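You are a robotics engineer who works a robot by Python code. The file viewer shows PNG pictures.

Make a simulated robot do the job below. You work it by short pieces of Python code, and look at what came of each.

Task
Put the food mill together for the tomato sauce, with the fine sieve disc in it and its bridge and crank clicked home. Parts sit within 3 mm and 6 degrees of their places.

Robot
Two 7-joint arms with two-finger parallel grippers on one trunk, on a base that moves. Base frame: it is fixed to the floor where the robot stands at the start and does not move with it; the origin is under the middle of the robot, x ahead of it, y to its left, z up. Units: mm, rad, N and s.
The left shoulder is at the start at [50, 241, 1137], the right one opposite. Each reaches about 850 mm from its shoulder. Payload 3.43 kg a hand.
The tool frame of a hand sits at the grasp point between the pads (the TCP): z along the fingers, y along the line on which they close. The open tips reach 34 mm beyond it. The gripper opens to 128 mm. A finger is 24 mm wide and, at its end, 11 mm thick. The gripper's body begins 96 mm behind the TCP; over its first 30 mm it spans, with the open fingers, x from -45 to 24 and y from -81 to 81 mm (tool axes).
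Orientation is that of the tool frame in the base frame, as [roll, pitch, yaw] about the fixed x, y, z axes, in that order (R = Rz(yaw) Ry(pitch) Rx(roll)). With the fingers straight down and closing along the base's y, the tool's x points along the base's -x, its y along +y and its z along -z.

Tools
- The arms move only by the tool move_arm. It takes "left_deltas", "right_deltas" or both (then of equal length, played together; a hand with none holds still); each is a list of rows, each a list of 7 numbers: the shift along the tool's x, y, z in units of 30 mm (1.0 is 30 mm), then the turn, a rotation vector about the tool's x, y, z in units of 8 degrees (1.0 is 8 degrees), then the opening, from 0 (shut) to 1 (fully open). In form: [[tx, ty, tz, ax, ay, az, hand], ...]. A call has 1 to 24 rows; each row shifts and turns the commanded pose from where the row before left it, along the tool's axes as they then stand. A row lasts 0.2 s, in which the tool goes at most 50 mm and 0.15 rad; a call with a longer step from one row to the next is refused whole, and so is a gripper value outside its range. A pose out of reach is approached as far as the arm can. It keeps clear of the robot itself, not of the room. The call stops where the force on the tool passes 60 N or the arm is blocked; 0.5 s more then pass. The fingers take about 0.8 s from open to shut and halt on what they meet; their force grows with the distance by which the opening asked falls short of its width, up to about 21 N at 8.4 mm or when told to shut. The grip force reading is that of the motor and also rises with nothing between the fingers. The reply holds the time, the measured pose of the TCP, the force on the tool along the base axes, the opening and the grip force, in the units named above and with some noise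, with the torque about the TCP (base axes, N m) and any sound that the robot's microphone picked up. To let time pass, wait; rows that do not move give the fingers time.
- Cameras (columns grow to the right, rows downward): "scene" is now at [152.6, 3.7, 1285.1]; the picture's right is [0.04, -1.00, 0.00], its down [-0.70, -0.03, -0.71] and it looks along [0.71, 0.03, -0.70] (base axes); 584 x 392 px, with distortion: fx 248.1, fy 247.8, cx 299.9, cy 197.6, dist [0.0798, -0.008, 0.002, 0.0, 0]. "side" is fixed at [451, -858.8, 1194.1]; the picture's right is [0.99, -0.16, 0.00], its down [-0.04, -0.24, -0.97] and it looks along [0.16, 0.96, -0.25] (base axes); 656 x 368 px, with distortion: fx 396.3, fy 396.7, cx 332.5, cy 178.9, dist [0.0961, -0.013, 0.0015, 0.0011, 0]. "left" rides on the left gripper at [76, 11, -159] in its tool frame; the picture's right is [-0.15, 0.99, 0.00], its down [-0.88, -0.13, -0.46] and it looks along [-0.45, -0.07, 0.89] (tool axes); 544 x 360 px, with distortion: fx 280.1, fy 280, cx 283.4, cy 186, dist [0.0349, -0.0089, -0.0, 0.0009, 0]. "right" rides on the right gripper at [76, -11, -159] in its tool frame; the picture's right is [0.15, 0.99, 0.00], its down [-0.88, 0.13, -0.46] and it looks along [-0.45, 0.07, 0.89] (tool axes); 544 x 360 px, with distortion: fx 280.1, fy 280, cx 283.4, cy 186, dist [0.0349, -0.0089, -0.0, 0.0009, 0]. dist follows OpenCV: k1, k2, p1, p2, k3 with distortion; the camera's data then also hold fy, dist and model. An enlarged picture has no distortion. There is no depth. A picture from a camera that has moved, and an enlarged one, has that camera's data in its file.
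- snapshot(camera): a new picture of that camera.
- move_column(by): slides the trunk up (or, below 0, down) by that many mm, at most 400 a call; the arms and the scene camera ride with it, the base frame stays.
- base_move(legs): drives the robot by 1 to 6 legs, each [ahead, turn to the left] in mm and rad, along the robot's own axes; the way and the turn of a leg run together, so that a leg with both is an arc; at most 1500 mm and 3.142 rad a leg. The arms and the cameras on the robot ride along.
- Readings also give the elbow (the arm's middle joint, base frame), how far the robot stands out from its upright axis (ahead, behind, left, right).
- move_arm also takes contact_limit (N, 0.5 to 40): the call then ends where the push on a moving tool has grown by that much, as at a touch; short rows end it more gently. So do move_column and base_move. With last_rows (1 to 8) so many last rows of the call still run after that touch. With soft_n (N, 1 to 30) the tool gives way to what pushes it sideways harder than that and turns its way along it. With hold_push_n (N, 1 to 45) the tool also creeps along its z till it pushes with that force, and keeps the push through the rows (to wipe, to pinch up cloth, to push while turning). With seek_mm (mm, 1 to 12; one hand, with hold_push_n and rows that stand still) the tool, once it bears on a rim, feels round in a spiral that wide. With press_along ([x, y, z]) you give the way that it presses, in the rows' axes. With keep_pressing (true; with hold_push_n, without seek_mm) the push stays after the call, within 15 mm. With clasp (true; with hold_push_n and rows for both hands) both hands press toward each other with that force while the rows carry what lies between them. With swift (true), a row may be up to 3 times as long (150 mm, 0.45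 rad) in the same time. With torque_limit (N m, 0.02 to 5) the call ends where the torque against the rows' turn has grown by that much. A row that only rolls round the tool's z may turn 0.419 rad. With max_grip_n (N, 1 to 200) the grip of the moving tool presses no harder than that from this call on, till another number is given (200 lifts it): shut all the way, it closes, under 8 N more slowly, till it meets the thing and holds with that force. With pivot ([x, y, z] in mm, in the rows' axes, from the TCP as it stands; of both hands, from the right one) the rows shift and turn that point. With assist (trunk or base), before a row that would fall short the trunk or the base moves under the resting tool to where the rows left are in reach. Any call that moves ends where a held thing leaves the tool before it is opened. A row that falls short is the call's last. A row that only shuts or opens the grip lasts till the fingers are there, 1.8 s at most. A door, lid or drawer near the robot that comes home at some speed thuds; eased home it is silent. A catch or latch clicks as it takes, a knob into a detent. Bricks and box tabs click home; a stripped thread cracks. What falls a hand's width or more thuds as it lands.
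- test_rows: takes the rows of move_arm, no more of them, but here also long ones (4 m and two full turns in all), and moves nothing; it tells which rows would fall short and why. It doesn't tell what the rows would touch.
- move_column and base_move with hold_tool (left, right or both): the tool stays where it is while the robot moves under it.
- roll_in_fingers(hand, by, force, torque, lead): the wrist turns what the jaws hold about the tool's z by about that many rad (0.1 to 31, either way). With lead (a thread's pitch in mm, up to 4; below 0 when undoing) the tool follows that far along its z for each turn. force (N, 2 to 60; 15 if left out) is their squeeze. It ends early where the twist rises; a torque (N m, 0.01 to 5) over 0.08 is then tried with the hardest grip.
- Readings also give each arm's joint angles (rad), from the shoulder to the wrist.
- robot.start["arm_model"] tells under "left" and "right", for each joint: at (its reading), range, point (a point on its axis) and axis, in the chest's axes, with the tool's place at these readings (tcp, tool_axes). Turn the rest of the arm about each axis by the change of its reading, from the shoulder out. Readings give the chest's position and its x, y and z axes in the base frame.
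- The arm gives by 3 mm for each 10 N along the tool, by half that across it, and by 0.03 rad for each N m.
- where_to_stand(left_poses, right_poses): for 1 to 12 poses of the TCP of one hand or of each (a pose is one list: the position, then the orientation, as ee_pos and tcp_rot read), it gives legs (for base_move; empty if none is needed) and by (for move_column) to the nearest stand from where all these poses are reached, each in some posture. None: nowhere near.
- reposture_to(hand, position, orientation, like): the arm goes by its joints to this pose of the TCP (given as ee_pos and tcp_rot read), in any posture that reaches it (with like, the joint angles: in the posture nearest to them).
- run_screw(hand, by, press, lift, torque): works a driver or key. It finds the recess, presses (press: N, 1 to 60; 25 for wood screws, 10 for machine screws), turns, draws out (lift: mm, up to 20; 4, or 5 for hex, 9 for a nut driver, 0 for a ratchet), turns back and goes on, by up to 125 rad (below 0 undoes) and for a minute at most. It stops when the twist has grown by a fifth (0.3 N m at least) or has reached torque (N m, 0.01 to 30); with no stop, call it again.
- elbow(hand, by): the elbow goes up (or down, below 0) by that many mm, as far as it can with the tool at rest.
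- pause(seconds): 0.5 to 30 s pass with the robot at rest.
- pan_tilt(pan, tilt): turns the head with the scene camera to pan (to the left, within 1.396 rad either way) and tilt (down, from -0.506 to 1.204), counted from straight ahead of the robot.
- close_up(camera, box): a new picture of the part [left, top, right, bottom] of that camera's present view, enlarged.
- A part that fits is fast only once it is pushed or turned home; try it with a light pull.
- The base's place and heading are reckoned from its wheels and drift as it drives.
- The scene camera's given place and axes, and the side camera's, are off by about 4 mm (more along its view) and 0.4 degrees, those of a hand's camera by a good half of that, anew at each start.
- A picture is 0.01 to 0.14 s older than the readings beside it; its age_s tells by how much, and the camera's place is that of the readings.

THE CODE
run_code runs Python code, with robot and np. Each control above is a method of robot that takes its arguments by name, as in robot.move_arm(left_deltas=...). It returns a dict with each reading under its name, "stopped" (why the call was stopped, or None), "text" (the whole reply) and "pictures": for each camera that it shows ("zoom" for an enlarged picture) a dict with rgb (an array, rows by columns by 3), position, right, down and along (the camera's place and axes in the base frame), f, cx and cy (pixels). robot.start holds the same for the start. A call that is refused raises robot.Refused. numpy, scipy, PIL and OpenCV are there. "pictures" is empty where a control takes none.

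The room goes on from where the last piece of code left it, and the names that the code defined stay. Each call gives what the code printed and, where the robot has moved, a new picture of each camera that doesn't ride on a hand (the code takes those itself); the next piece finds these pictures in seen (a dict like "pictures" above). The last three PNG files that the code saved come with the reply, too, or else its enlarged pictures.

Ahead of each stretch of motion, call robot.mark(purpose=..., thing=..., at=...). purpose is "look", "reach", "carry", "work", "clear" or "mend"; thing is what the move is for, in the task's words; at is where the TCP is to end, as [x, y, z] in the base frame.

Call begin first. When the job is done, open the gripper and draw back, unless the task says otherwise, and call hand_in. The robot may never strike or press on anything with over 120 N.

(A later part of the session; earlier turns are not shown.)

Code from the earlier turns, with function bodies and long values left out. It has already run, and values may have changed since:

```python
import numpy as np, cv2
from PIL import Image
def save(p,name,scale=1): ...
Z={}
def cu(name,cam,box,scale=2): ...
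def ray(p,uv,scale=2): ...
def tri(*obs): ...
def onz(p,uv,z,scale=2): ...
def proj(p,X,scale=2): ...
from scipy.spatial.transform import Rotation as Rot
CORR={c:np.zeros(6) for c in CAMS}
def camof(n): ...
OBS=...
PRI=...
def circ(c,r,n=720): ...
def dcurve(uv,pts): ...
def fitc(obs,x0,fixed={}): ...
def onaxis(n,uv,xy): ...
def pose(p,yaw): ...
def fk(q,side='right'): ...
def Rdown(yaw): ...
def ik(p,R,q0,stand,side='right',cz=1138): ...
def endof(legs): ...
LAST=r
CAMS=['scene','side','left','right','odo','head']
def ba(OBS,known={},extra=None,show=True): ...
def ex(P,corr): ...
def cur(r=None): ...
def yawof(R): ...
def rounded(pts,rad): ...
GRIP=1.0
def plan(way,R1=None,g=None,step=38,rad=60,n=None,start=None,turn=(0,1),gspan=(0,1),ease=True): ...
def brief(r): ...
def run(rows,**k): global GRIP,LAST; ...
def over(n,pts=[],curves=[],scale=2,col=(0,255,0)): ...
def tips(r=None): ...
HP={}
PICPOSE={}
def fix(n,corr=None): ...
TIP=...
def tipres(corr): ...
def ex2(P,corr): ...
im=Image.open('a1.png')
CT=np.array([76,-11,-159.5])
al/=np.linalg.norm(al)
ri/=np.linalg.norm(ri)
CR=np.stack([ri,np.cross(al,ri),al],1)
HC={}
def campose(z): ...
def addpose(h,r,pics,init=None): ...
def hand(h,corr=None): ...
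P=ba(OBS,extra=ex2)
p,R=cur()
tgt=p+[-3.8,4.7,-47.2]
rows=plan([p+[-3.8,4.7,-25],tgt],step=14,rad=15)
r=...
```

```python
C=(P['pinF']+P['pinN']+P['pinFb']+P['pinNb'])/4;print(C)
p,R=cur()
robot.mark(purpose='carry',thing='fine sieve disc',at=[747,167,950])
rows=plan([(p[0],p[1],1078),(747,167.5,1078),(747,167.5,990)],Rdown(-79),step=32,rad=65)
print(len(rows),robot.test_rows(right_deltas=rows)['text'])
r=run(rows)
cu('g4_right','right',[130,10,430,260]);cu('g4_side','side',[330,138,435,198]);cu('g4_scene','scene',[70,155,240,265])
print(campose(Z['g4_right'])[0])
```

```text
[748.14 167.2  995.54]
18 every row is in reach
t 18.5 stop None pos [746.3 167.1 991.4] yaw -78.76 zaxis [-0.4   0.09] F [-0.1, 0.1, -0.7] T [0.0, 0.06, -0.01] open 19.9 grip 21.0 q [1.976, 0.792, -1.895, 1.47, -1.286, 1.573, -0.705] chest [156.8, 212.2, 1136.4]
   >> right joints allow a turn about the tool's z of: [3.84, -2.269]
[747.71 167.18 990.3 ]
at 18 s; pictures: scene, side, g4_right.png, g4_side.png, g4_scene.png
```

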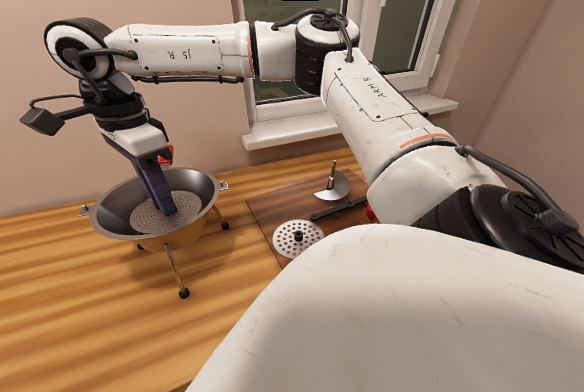

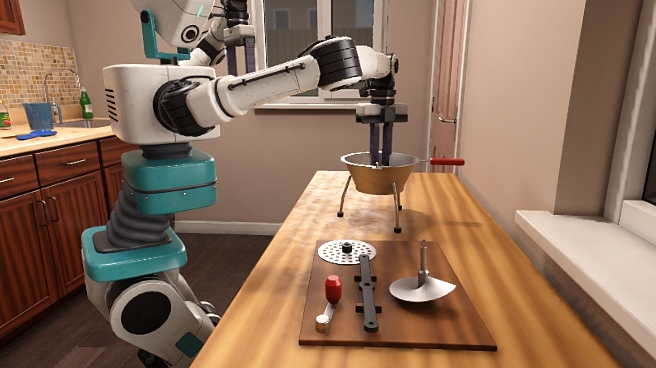

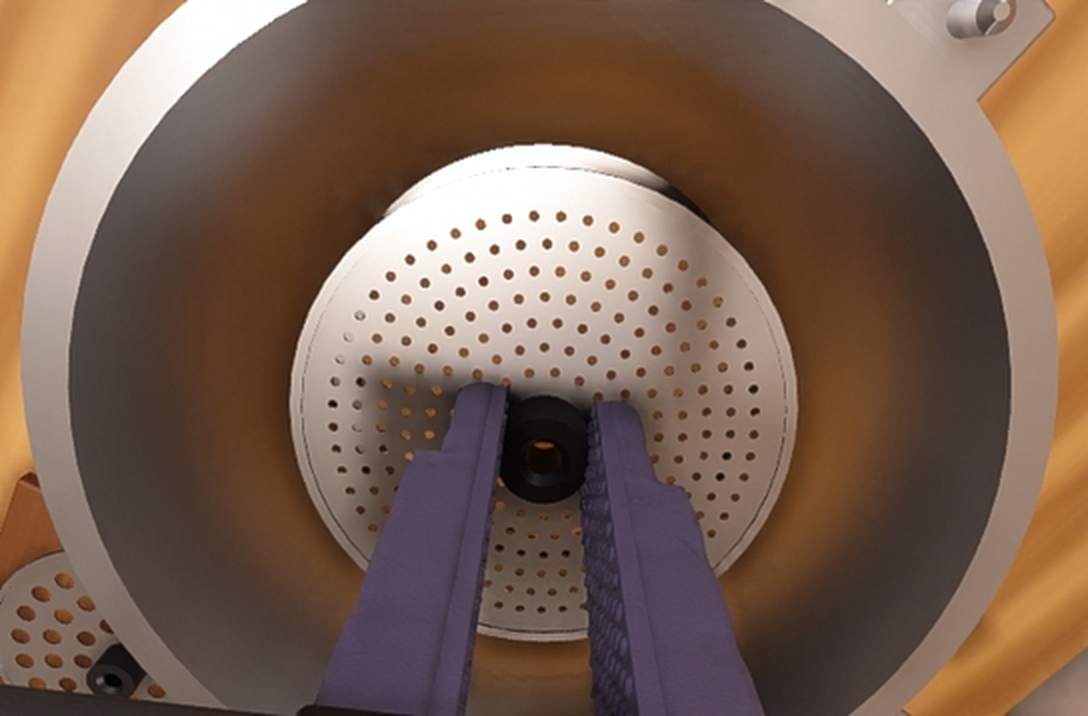

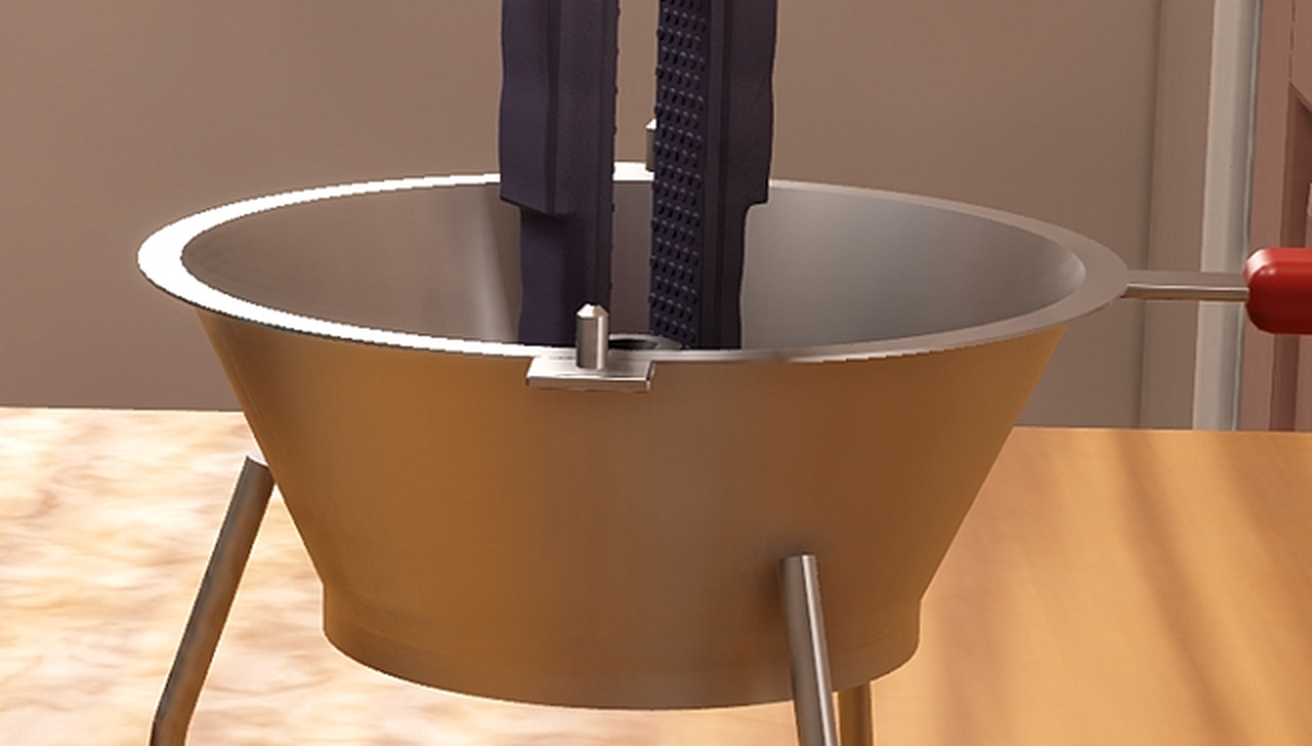

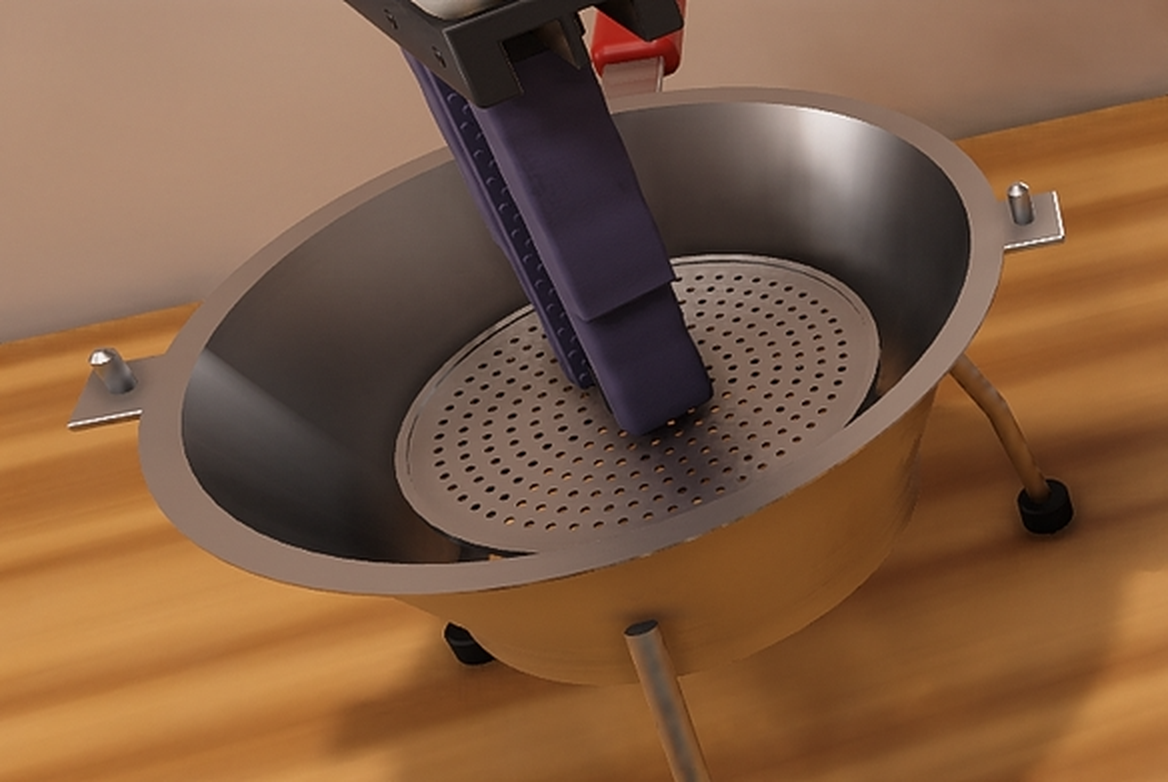

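```python
addpose('h4',LAST,['g4_right'],'h2')
OBS['pinF']+=[('g4_right',(1002,11))]
OBS['pinFb']+=[('g4_right',(965,20))]
OBS['coarse']+=[('g4_right',(108,680))]
P=ba(OBS,extra=ex2,show=False);print(CORR['h4'][:3],np.degrees(CORR['h4'][3:]),[proj(fix('g4_right'),P[n]) for n in('pinF','pinFb','coarse')])
C=(P['pinF']+P['pinN']+P['pinFb']+P['pinNb'])/4;print(C,P['pinFb'],P['pinNb'])
zr=989.5
print('rim in',fitc([('g4_right',[(69,380),(1011,380),(306,0),(765,0),(230,708),(860,712),(150,136)])],[748,167,989.5,97],{2:zr}))
print('rim out',fitc([('g4_right',[(21,350),(1058,350),(187,0),(978,100),(922,712)])],[748,167,989.5,106],{2:zr}))
p,R=hand('h4');print(p,R[:,2]*57.3)
print('disc',fitc([('g4_right',[(290,400),(797,405),(545,167),(540,641),(362,571),(722,576)])],[748,167,955,63],{2:p[2]-36}))
print('hub',onz(fix('g4_right'),(544,461),p[2]-20.2))
```

```text
[ 0.94 -0.61  0.27] [-0.06 -0.04  0.15] [array([1001.07,   11.65]), array([965.99,  19.19]), array([108.25, 680.51])]
[747.55 167.33 995.56] [784.25 272.85 989.9 ] [711.24  62.29 989.17]
rim in (array([748.18, 166.7 , 989.5 ,  97.48]), array([-0.3, -2.3,  1.8, -0.1, -1.3,  3.2, -0.7, -0. ]))
rim out (array([748.83, 164.71, 989.5 , 107.95]), array([-4.4, -6.3,  3.7,  1.2,  6.6, -0. ]))
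[748.65 166.57 990.57] [ -0.21  -0.07 -57.3 ]
disc (array([748.6 , 165.41, 954.57,  63.51]), array([-0.4, -0.3,  0.1, -1.3,  0.9,  0.9,  0. ]))
hub [748.63 166.26 970.37]
at 18 s; pictures: none, as the robot has not moved
```

```python
p,R=cur()
rows=plan([p+[-.5,1.3,-12],p+[-.5,1.3,-38]],step=5,rad=6,ease=False)
q=p+[-.5,1.3,-38]
rows+=plan([q+[0,0,-10]],start=(q,R),step=1.7,ease=False)
r=run(rows,contact_limit=5)
cu('g5_right','right',[130,10,430,260]);cu('g5_scene','scene',[70,155,240,265])
print(campose(Z['g5_right'])[0])
```

```text
t 22.0 stop stopped in row 14 (right hand): the force on the tool changed by as much as was asked; the commanded pose now lies on the row's line, as far along as the tool got pos [746.8 168.8 947. ] yaw -78.76 zaxis [-0.29  0.12] F [-0.4, -0.2, 0.3] T [-0.02, -0.06, 0.04] open 19.9 grip 20.9 q [1.909, 0.801, -1.936, 1.504, -1.326, 1.475, -0.686] chest [156.5, 211.2, 1138.1]
   >> right joints allow a turn about the tool's z of: [3.84, -2.269]
   >> stopped in row 14 (right hand): the force on the tool changed by as much as was asked; the commanded pose now lies on the row's line, as far along as the tool got
[747.14 168.52 945.98]
at 22 s; pictures: scene, side, g5_right.png, g5_scene.png
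```

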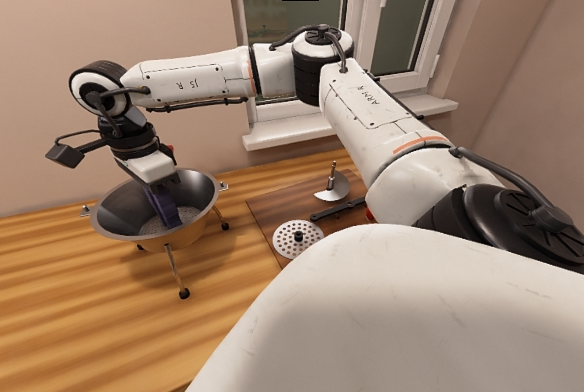

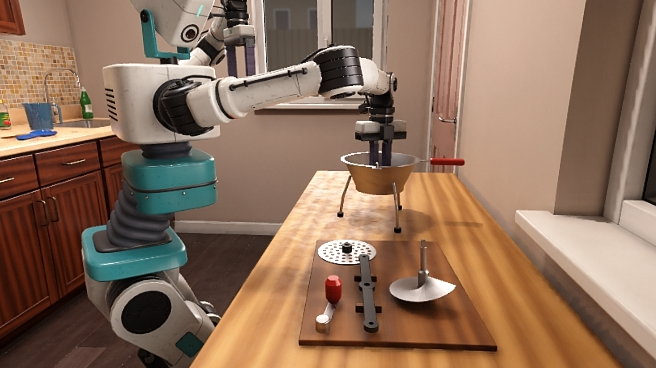

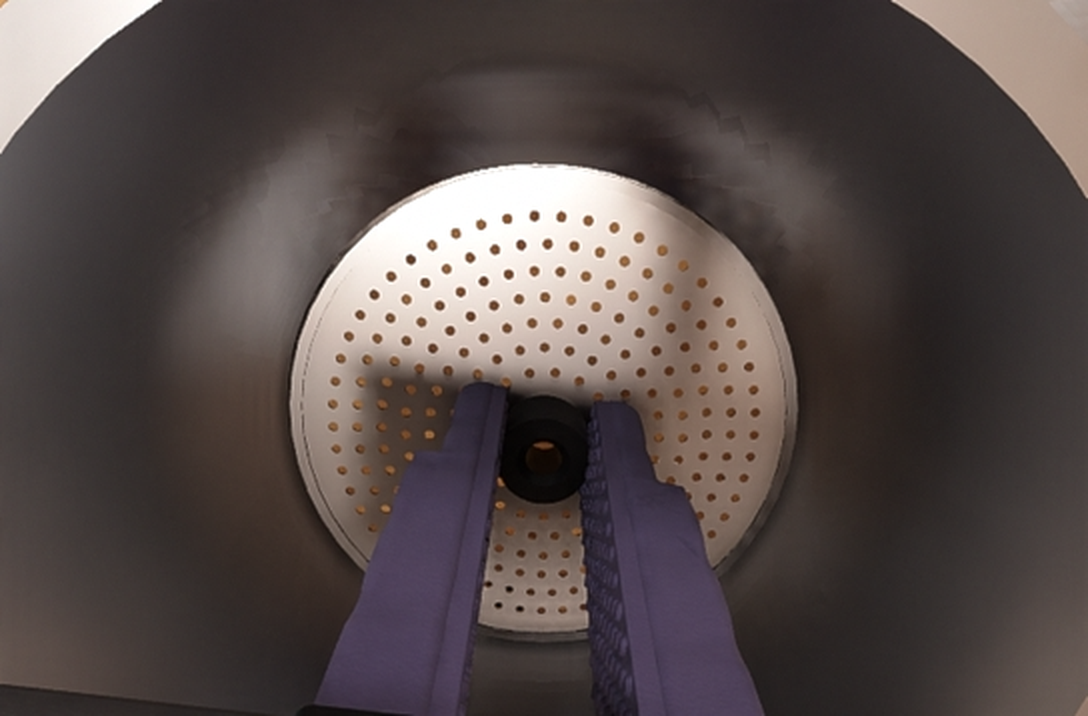

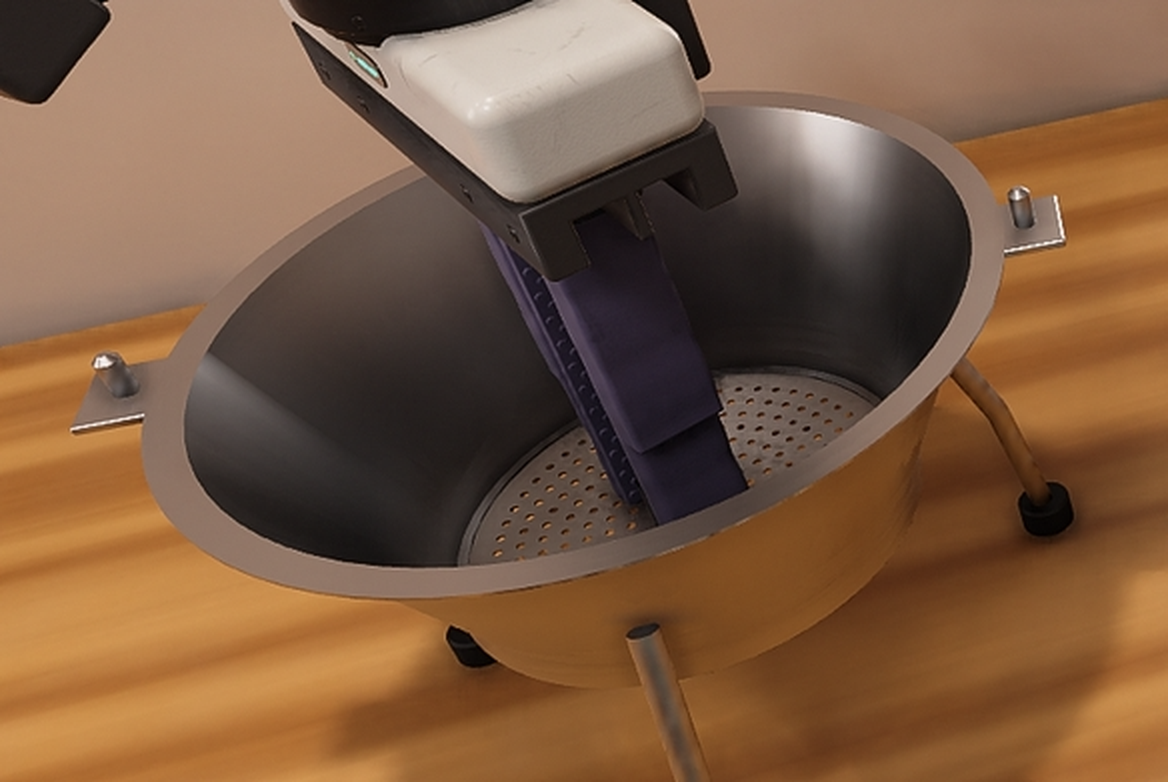

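```python
R5=LAST;addpose('h5',LAST,['g5_right'],'h4');CAMS.remove('h5')
p,R=hand('h5');HUB=onz(fix('g5_right'),(544,461),p[2]-20.2);print('hub in bowl',HUB)
p,R=cur()
robot.mark(purpose='clear',thing='fine sieve disc',at=[747,168,1060])
rows=[[0,0,0,0,0,0,.3],[0,0,0,0,0,0,.32]];run(rows)
cu('g6_right','right',[180,70,380,220]);PICPOSE['g6_right']='h5'
robot.mark(purpose='reach',thing='blade shaft',at=[708,-257,920])
rows=plan([(p[0],p[1],1075),(708,-257,1075),(708,-257,958)],Rdown(-79),step=38,rad=85)
print(len(rows),robot.test_rows(right_deltas=rows)['text'])
r=run(rows)
cu('g7_right','right',[180,70,380,220]);cu('g7_side','side',[375,222,485,312]);cu('g7_scene','scene',[295,145,370,204])
addpose('h7',LAST,['g7_right'],'h2')
p,R=hand('h7');print(p,R[:,2]*57.3)
for n in ['shaft','shoulder','sleevetop','bladelow','bladetip']: print(n,proj(fix('g7_right'),P[n]))
```

```text
hub in bowl [748.1  167.61 926.05]
t 23.0 stop None pos [746.8 168.8 947. ] yaw -79.27 zaxis [-0.08 -0.07] F [-0.5, 0.3, 0.6] T [0.01, 0.02, 0.02] open 40.9 grip 0.1 q [1.909, 0.801, -1.936, 1.506, -1.328, 1.475, -0.677] chest [156.6, 211.2, 1138.2]
   >> right_mean force: [-0.07, 0.21, -0.01]
   >> right joints allow a turn about the tool's z of: [3.84, -2.269]
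19 right hand would fall short: row 14, 15, 16 (row 14: joint 1, 3, 6 at its end (1 is at the shoulder); short by 9.0 mm and 0.0 rad; another posture of the arm reaches the last pose; with assist the robot looks for a place from which the rows are in reach)
t 26.4 stop None pos [ 717.1 -190.6 1070. ] yaw -78.82 zaxis [0.01 0.12] F [-0.8, 0.3, -1.3] T [-0.01, 0.0, 0.04] open 40.9 grip 0.0 q [2.964, 1.468, -2.531, 1.405, -1.534, 2.011, -1.452] chest [156.7, 211.4, 1138.1]
   >> right hand out of reach, approached as far as the arm can: row 14 (row 14: joint 1, 3, 6 at its end (1 is at the shoulder); short by 10.0 mm and 0.0 rad)
   >> right joints allow a turn about the tool's z of: [4.363, -1.396]
[ 718.6  -191.98 1069.53] [  0.13   0.16 -57.3 ]
shaft [394.04 508.02]
shoulder [403.3  485.08]
sleevetop [429.17 419.45]
bladelow [545.56 203.71]
bladetip [503.78 586.05]
at 26 s; pictures: scene, side, g7_right.png, g7_side.png, g7_scene.png
```

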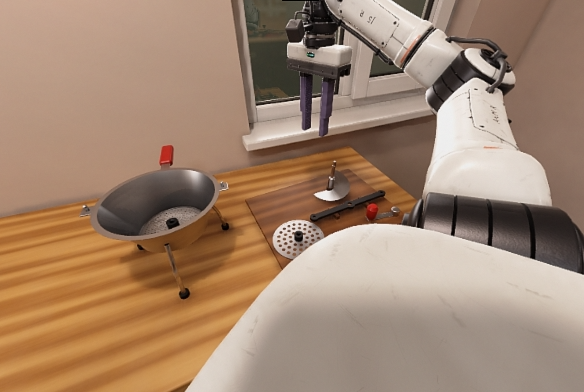

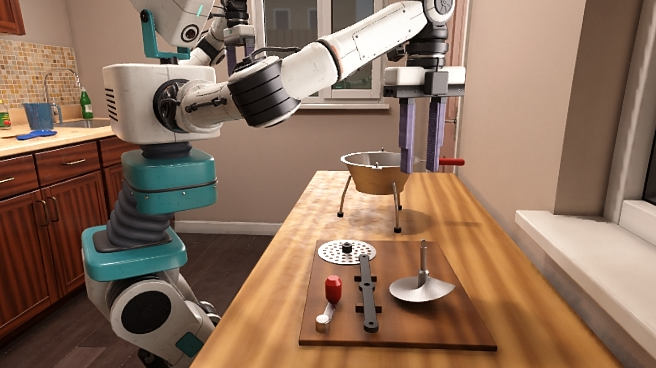

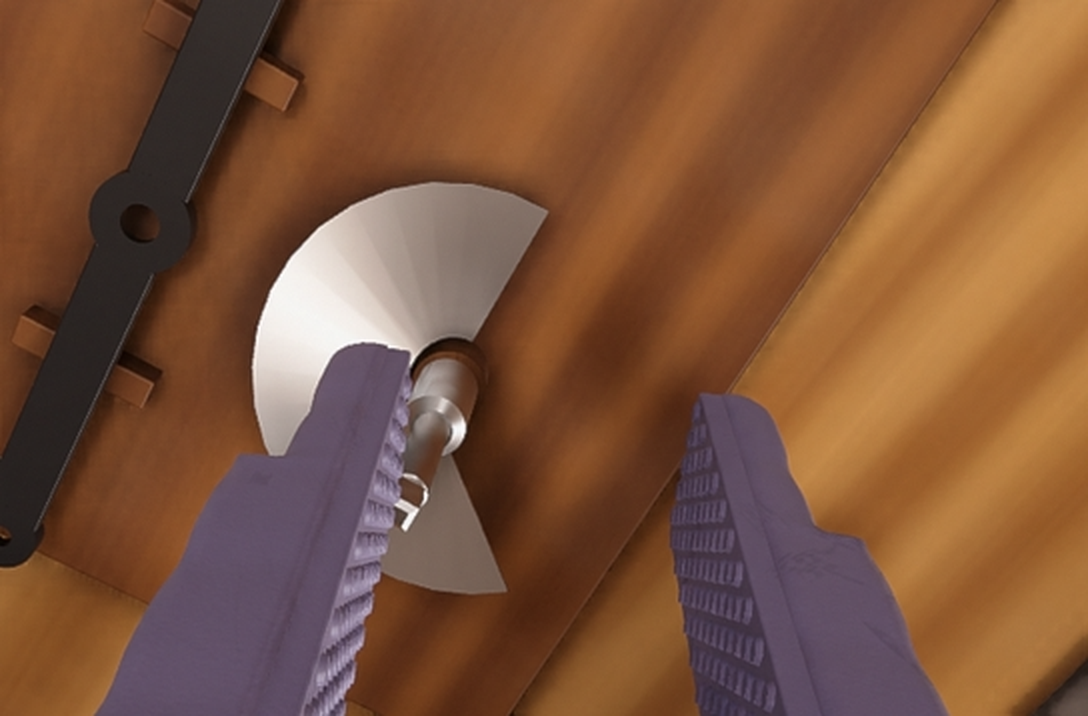

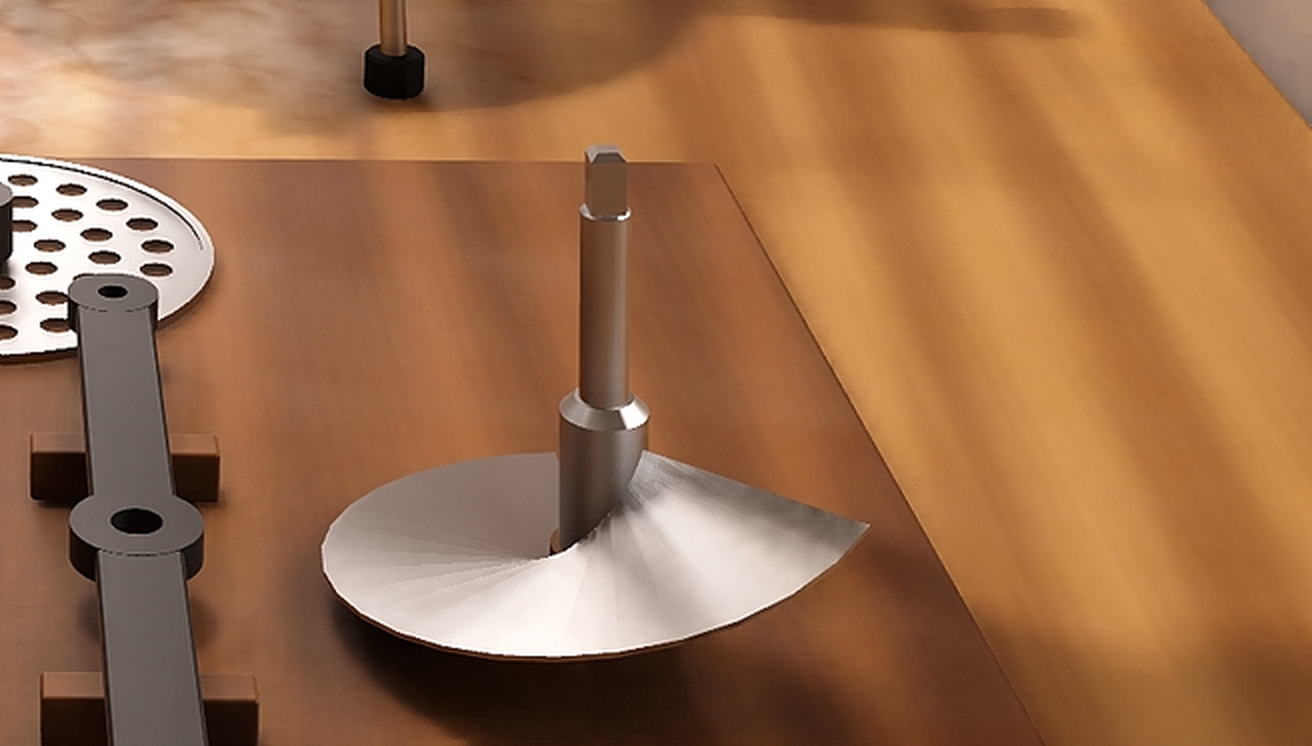

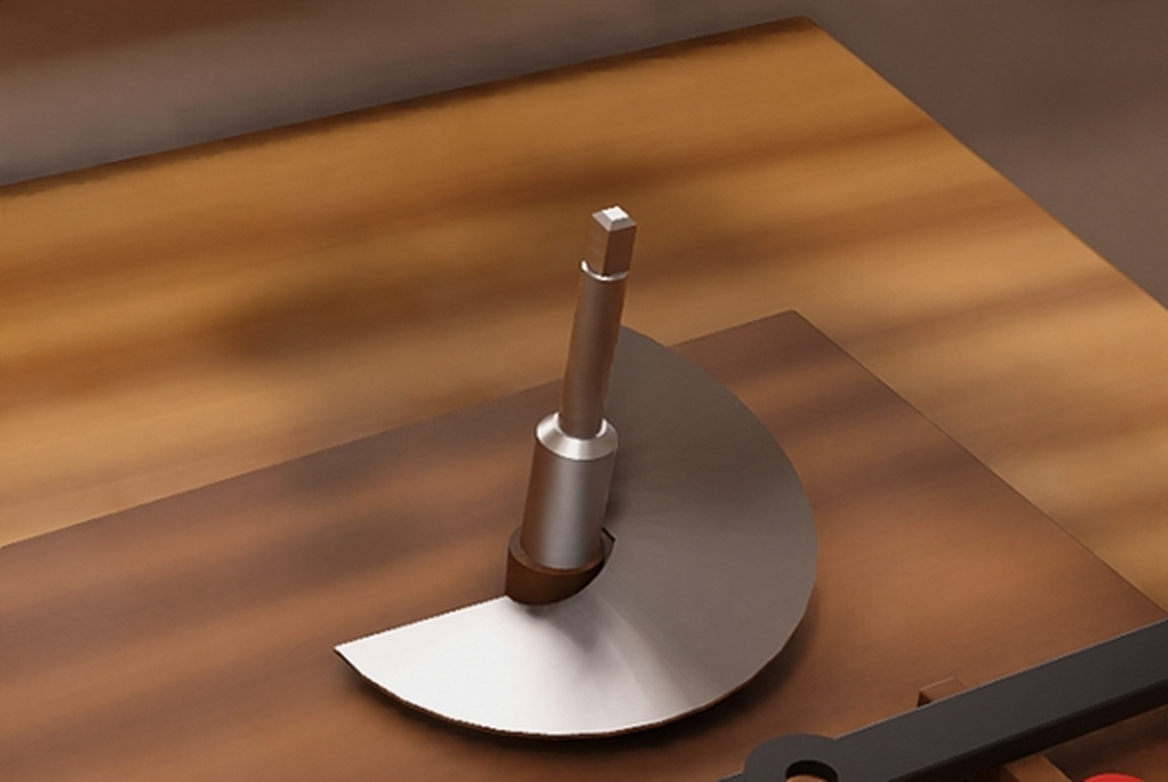

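```python
def longrows(poses,start=None):
    p,R=start or cur();rows=[]
    for q,y in poses:
        q=np.array(q,float);Q=Rdown(y)
        rows.append([*map(float,R.T@(q-p)/30),*map(float,np.degrees(Rot.from_matrix(R.T@Q).as_rotvec())/8),GRIP]);p,R=q,Q
    return rows
def T(poses): 
    r=robot.test_rows(right_deltas=longrows(poses));print(r['text']);return r
r=T([((708,-257,1000),-79),((708,-257,920),-79)]);print(r)
T([((708,-257,1000),-79),((708,-257,920),-79),((708,-257,980),-79),((740,-30,1110),-79),((747,168,1110),-79),((747,168,1000),-79)])
T([((708,-257,1000),-79),((708,-257,920),-79),((708,-257,980),-79),((740,-30,1110),-79),((747,168,1110),-79),((747,168,1000),-79),((747,168,1070),-79),((700,20,1070),-85),((610,-265,950),-101),((610,-265,870),-101),((610,-265,950),-101),((680,-80,1065),-105),((740,140,1065),-109),((740,140,1010),-109),((740,140,1065),-109),((680,20,1065),-109),((526,-322,930),-112),((526,-322,868),-112)])
OBS['bC']+=[('g7_right',(140,223))];OBS['bladelow']+=[('g7_right',(548,211))];OBS['bladetip']+=[('g7_right',(507,592))];OBS['sleevetop']+=[('g7_right',(433,427))]
P=ba(OBS,extra=ex2,show=False)
for h in ['h2','h4','h7']: print(h,CORR[h][:3],np.degrees(CORR[h][3:]),hand(h)[0]-cur(HP[h])[0])
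for n in ['shaft','sleevetop','bC','bL','bR','chub','knob']: print(n,P[n])
```

```text
right hand would fall short: row 1 (row 1: joint 1, 3, 6 at its end (1 is at the shoulder); short by 85.0 mm and 0.0 rad; another posture of the arm reaches the last pose; with assist the robot looks for a place from which the rows are in reach)
{'stopped': None, 'text': 'right hand would fall short: row 1 (row 1: joint 1, 3, 6 at its end (1 is at the shoulder); short by 85.0 mm and 0.0 rad; another posture of the arm reaches the last pose; with assist the robot looks for a place from which the rows are in reach)', 'right hand would fall short': 'row 1 (row 1: joint 1, 3, 6 at its end (1 is at the shoulder); short by 85.0 mm and 0.0 rad; another posture of the arm reaches the last pose; with assist the robot looks for a place from which the rows are in reach)', 'pictures': {}}
right hand would fall short: row 1 (row 1: joint 1, 3, 6 at its end (1 is at the shoulder); short by 85.0 mm and 0.0 rad; another posture of the arm reaches the last pose; with assist the robot looks for a place from which the rows are in reach)
right hand would fall short: row 1, 12 (row 1: joint 1, 3, 6 at its end (1 is at the shoulder); short by 85.0 mm and 0.0 rad; another posture of the arm reaches the last pose; with assist the robot looks for a place from which the rows are in reach)
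h2 [ 0.13 -1.85 -0.1 ] [-0.06 -0.15  0.05] [ 1.43 -0.28  0.51]
h4 [ 1.11 -0.5   0.19] [-0.05 -0.05  0.16] [ 2.52 -0.42 -0.91]
h7 [-0.73 -0.2   0.26] [-0.02  0.02 -0.  ] [ 0.92  0.36 -0.23]
shaft [ 704.32 -258.42  934.67]
sleevetop [ 707.8  -257.73  875.96]
bC [ 614.38 -238.3   849.45]
bL [ 635.43 -128.07  849.5 ]
bR [ 593.41 -348.42  849.47]
chub [ 525.85 -321.42  846.27]
knob [ 552.74 -254.8   875.36]
at 26 s; pictures: scene, side
```

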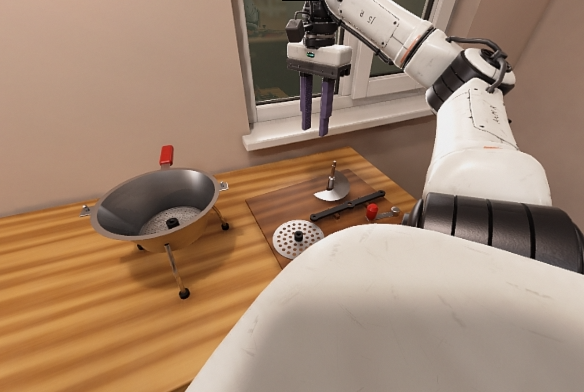

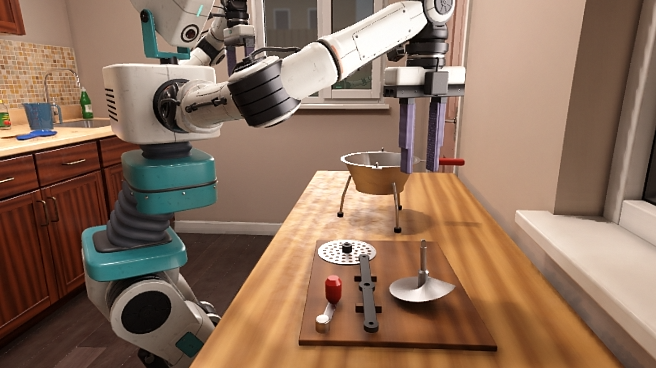

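```python
A=[((716,-195,1020),-79),((708,-257,985),-79),((708,-257,920),-79)]
T(A)
B=[((708,-257,960),-79),((735,-90,1020),-79),((745,0,1110),-79),((747,168,1110),-79),((747,168,1000),-79)]
T(A+B)
Cc=[((747,168,1075),-79),((660,60,1070),-85),((620,-100,980),-95),((610,-265,930),-101),((610,-265,870),-101),((610,-265,930),-101),((620,-150,980),-103),((650,-40,1065),-105),((740,140,1065),-109),((740,140,1010),-109),((740,140,1065),-109),((650,50,1065),-109),((580,-100,980),-110),((526,-322,930),-112),((526,-322,868),-112)]
T(A+B+Cc)
rows=plan([(716,-195,1010),(708,-257,990),(708,-257,950)],Rdown(-79),step=25,rad=40);print(robot.test_rows(right_deltas=rows)['text'])
```

```text
every row is in reach
every row is in reach
every row is in reach
every row is in reach
at 26 s; pictures: scene, side
```

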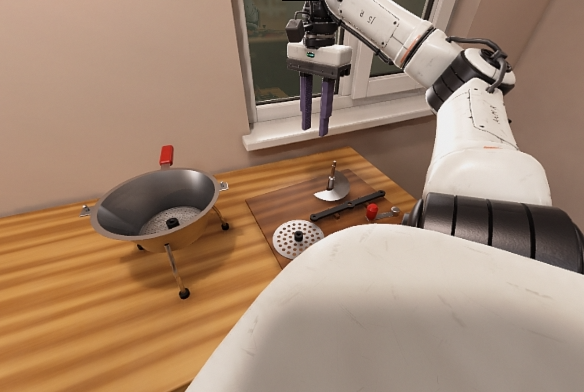

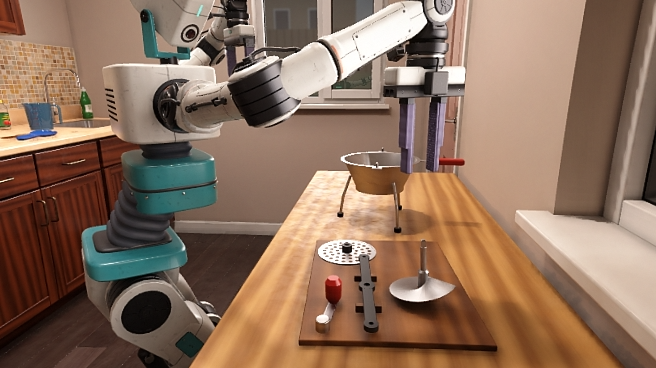

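```python
def go(rows,**k):
    t=robot.test_rows(right_deltas=rows)['text']
    if 'every row is in reach' not in t: raise RuntimeError(t)
    return run(rows,**k)
rows=plan([(716,-195,1012),(708,-257,998),(708,-257,978)],Rdown(-79),step=25,rad=40)
r=go(rows)
cu('g8_right','right',[180,70,380,220]);cu('g8_side','side',[375,212,485,312])
addpose('h8',LAST,['g8_right'],'h7')
p,R=hand('h8');print(p,R[:,2]*57.3)
for n in ['shaft','shoulder','sleevetop','bladelow','bladetip']: print(n,proj(fix('g8_right'),P[n]))
Z['a8_right']=robot.snapshot(camera='right')['pictures']['right'];save(Z['a8_right'],'a8.png',2);PICPOSE['a8_right']='h8'
```

```text
t 28.4 stop None pos [ 707.4 -257.4  980.1] yaw -78.82 zaxis [-0.03  0.05] F [0.2, -0.2, -0.1] T [0.0, -0.03, -0.01] open 40.9 grip 0.1 q [2.457, 1.707, -2.066, 1.398, -1.751, 1.93, -1.648] chest [156.6, 211.2, 1138.2]
   >> right joints allow a turn about the tool's z of: [4.538, -1.222]
[ 707.41 -257.46  978.7 ] [ -0.02   0.11 -57.3 ]
shaft [524.47 419.81]
shoulder [531.17 390.78]
sleevetop [548.83 313.05]
bladelow [703.94  17.44]
bladetip [639.8  550.59]
at 28 s; pictures: scene, side, g8_right.png, g8_side.png, a8.png
```

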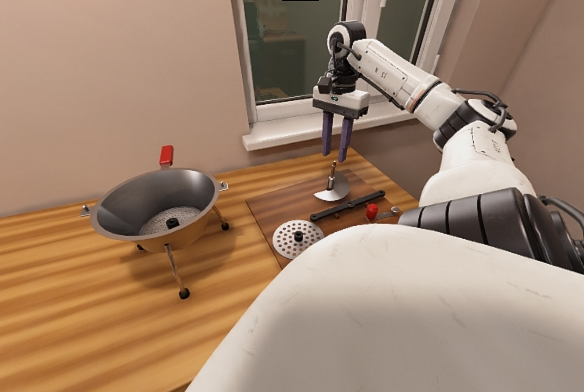

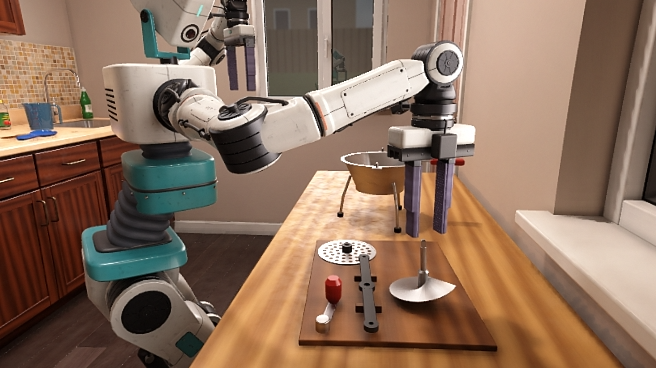

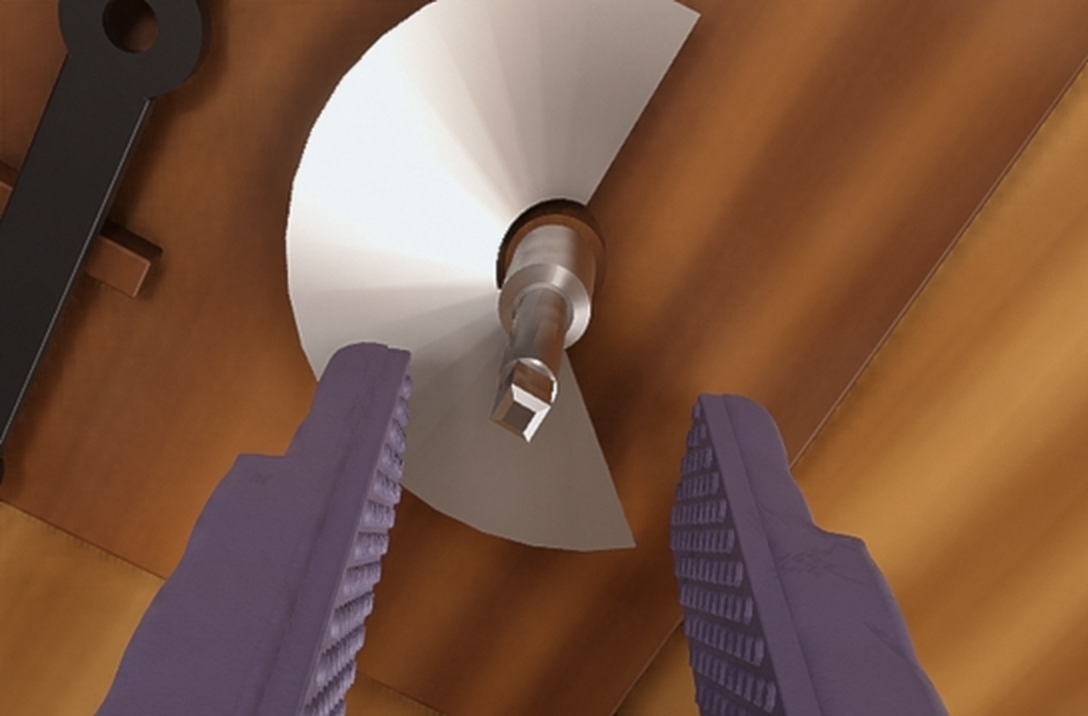

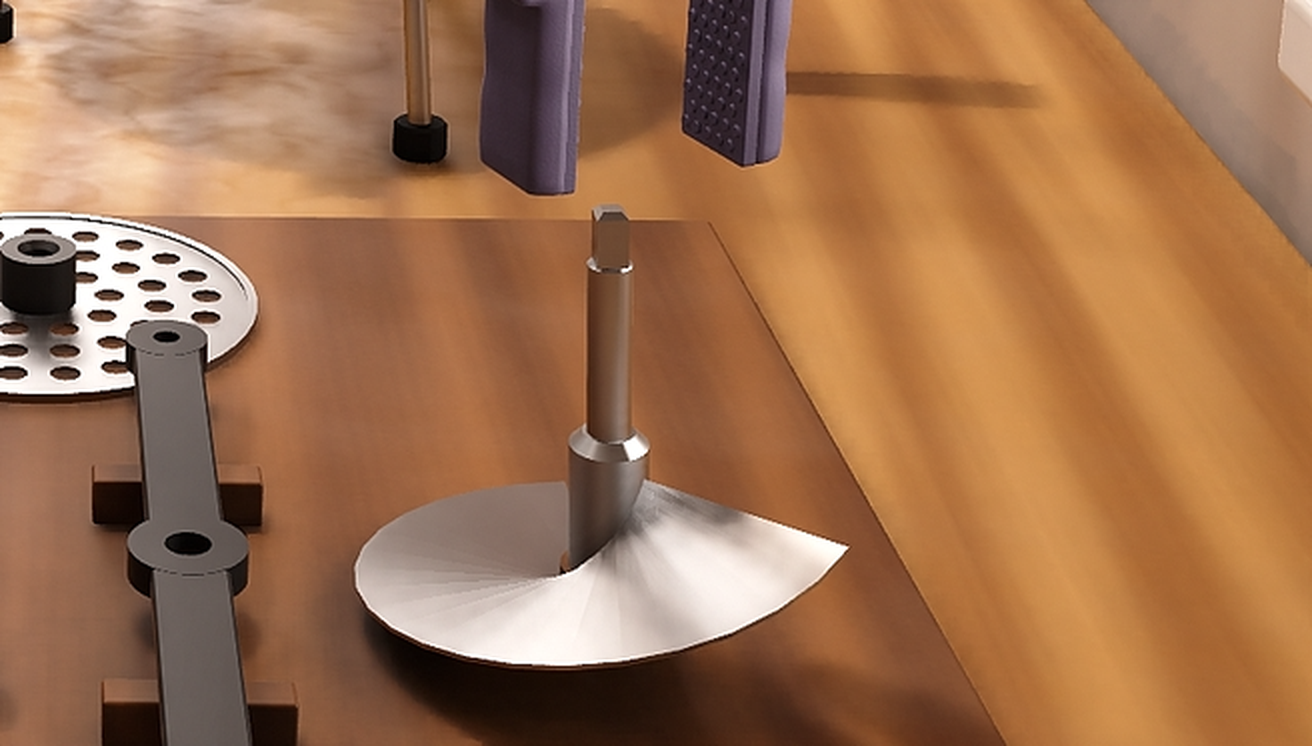

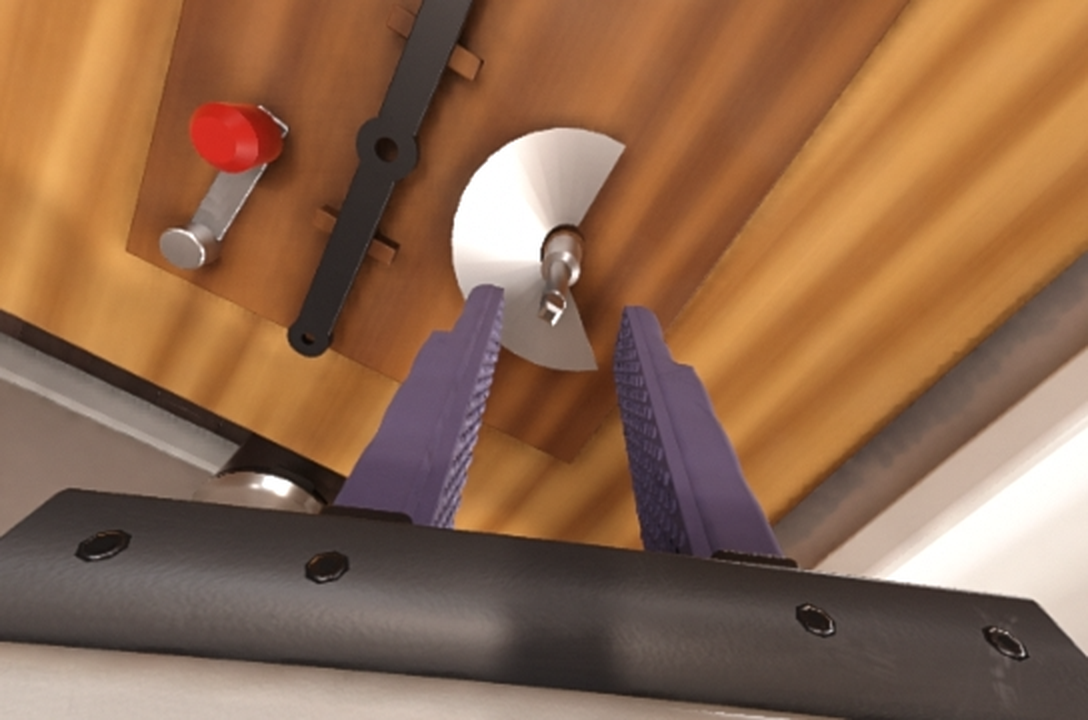

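```python
OBS['bC']+=[('g8_right',(130,23))];OBS['bladelow']+=[('g8_right',(700,14))];OBS['bladetip']+=[('g8_right',(635,546))];OBS['sleevetop']+=[('g8_right',(544,308))];OBS['shaft']+=[('g8_right',(519,416))]
OBS['bR']+=[('a8_right',(307.5,338))];OBS['chub']+=[('a8_right',(180,248))];OBS['cFR']+=[('a8_right',(126,249))]
TIP+=[('h8','g8_side',-12,-1,(574,192)),('h8','g8_side',-12,1,(744,166)),('h8','g8_side',12,1,(683,131)),('h8','g8_right',12,-1,(411,351)),('h8','g8_right',12,1,(700,393))]
P=ba(OBS,extra=ex2,show=False);print(np.round(tipres(CORR),1)[-10:]*2)
for h in ['h2','h4','h7','h8']: print(h,CORR[h][:3],np.degrees(CORR[h][3:]),hand(h)[0]-cur(HP[h])[0])
for n in ['shaft','sleevetop','bC','bL','bR','chub','knob']: print(n,P[n])
ax=(P['shaft']-P['sleevetop']);ax/=ax[2];foot=P['sleevetop']+ax*(845-P['sleevetop'][2]);print('axis',ax*57.3,'foot',foot)
ph,Rh=hand('h8');d=np.array([foot[0],foot[1],919])-ph;print('d',d)
p,R=cur()
rows=plan([p+[d[0],d[1],-25],p+d],step=16,rad=15,g=.22)
r=go(rows+[[0,0,0,0,0,0,0.]])
cu('g9_right','right',[150,40,410,250]);cu('g9_side','side',[375,222,485,312]);cu('g9_scene','scene',[295,145,370,204])
```

```text
[ 0.2  0.6 -1.6  0.4 -1.  -0.2 -0.6  0.6 -0.   0. ]
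h2 [ 0.03 -1.76 -0.28] [-0.07 -0.14  0.03] [ 1.32 -0.19  0.33]
h4 [ 1.13 -0.41  0.2 ] [-0.04 -0.04  0.13] [ 2.54 -0.33 -0.9 ]
h7 [-0.83 -0.1   0.12] [-0.01  0.03 -0.02] [ 0.81  0.45 -0.36]
h8 [ 0.32 -0.41  0.52] [-0.06 -0.02  0.08] [ 1.06 -0.27 -1.14]
shaft [ 704.27 -258.41  934.45]
sleevetop [ 707.67 -257.59  875.75]
bC [ 614.24 -238.23  849.27]
bL [ 635.31 -127.95  849.32]
bR [ 593.2  -348.29  849.3 ]
chub [ 525.61 -321.27  846.15]
knob [ 552.57 -254.7   875.19]
axis [-3.32 -0.8  57.3 ] foot [ 709.45 -257.16  845.  ]
d [  0.99   0.51 -59.96]
t 30.3 stop None pos [ 709.  -255.4  917.2] yaw -78.99 zaxis [-0.15 -0.03] F [0.7, 0.2, -0.1] T [0.01, -0.05, 0.02] open 9.2 grip 21.1 q [2.278, 1.745, -2.086, 1.429, -1.71, 1.74, -1.63] chest [156.7, 211.1, 1138.5]
   >> right joints allow a turn about the tool's z of: [4.538, -1.222]
at 30 s; pictures: scene, side, g9_right.png, g9_side.png, g9_scene.png
```

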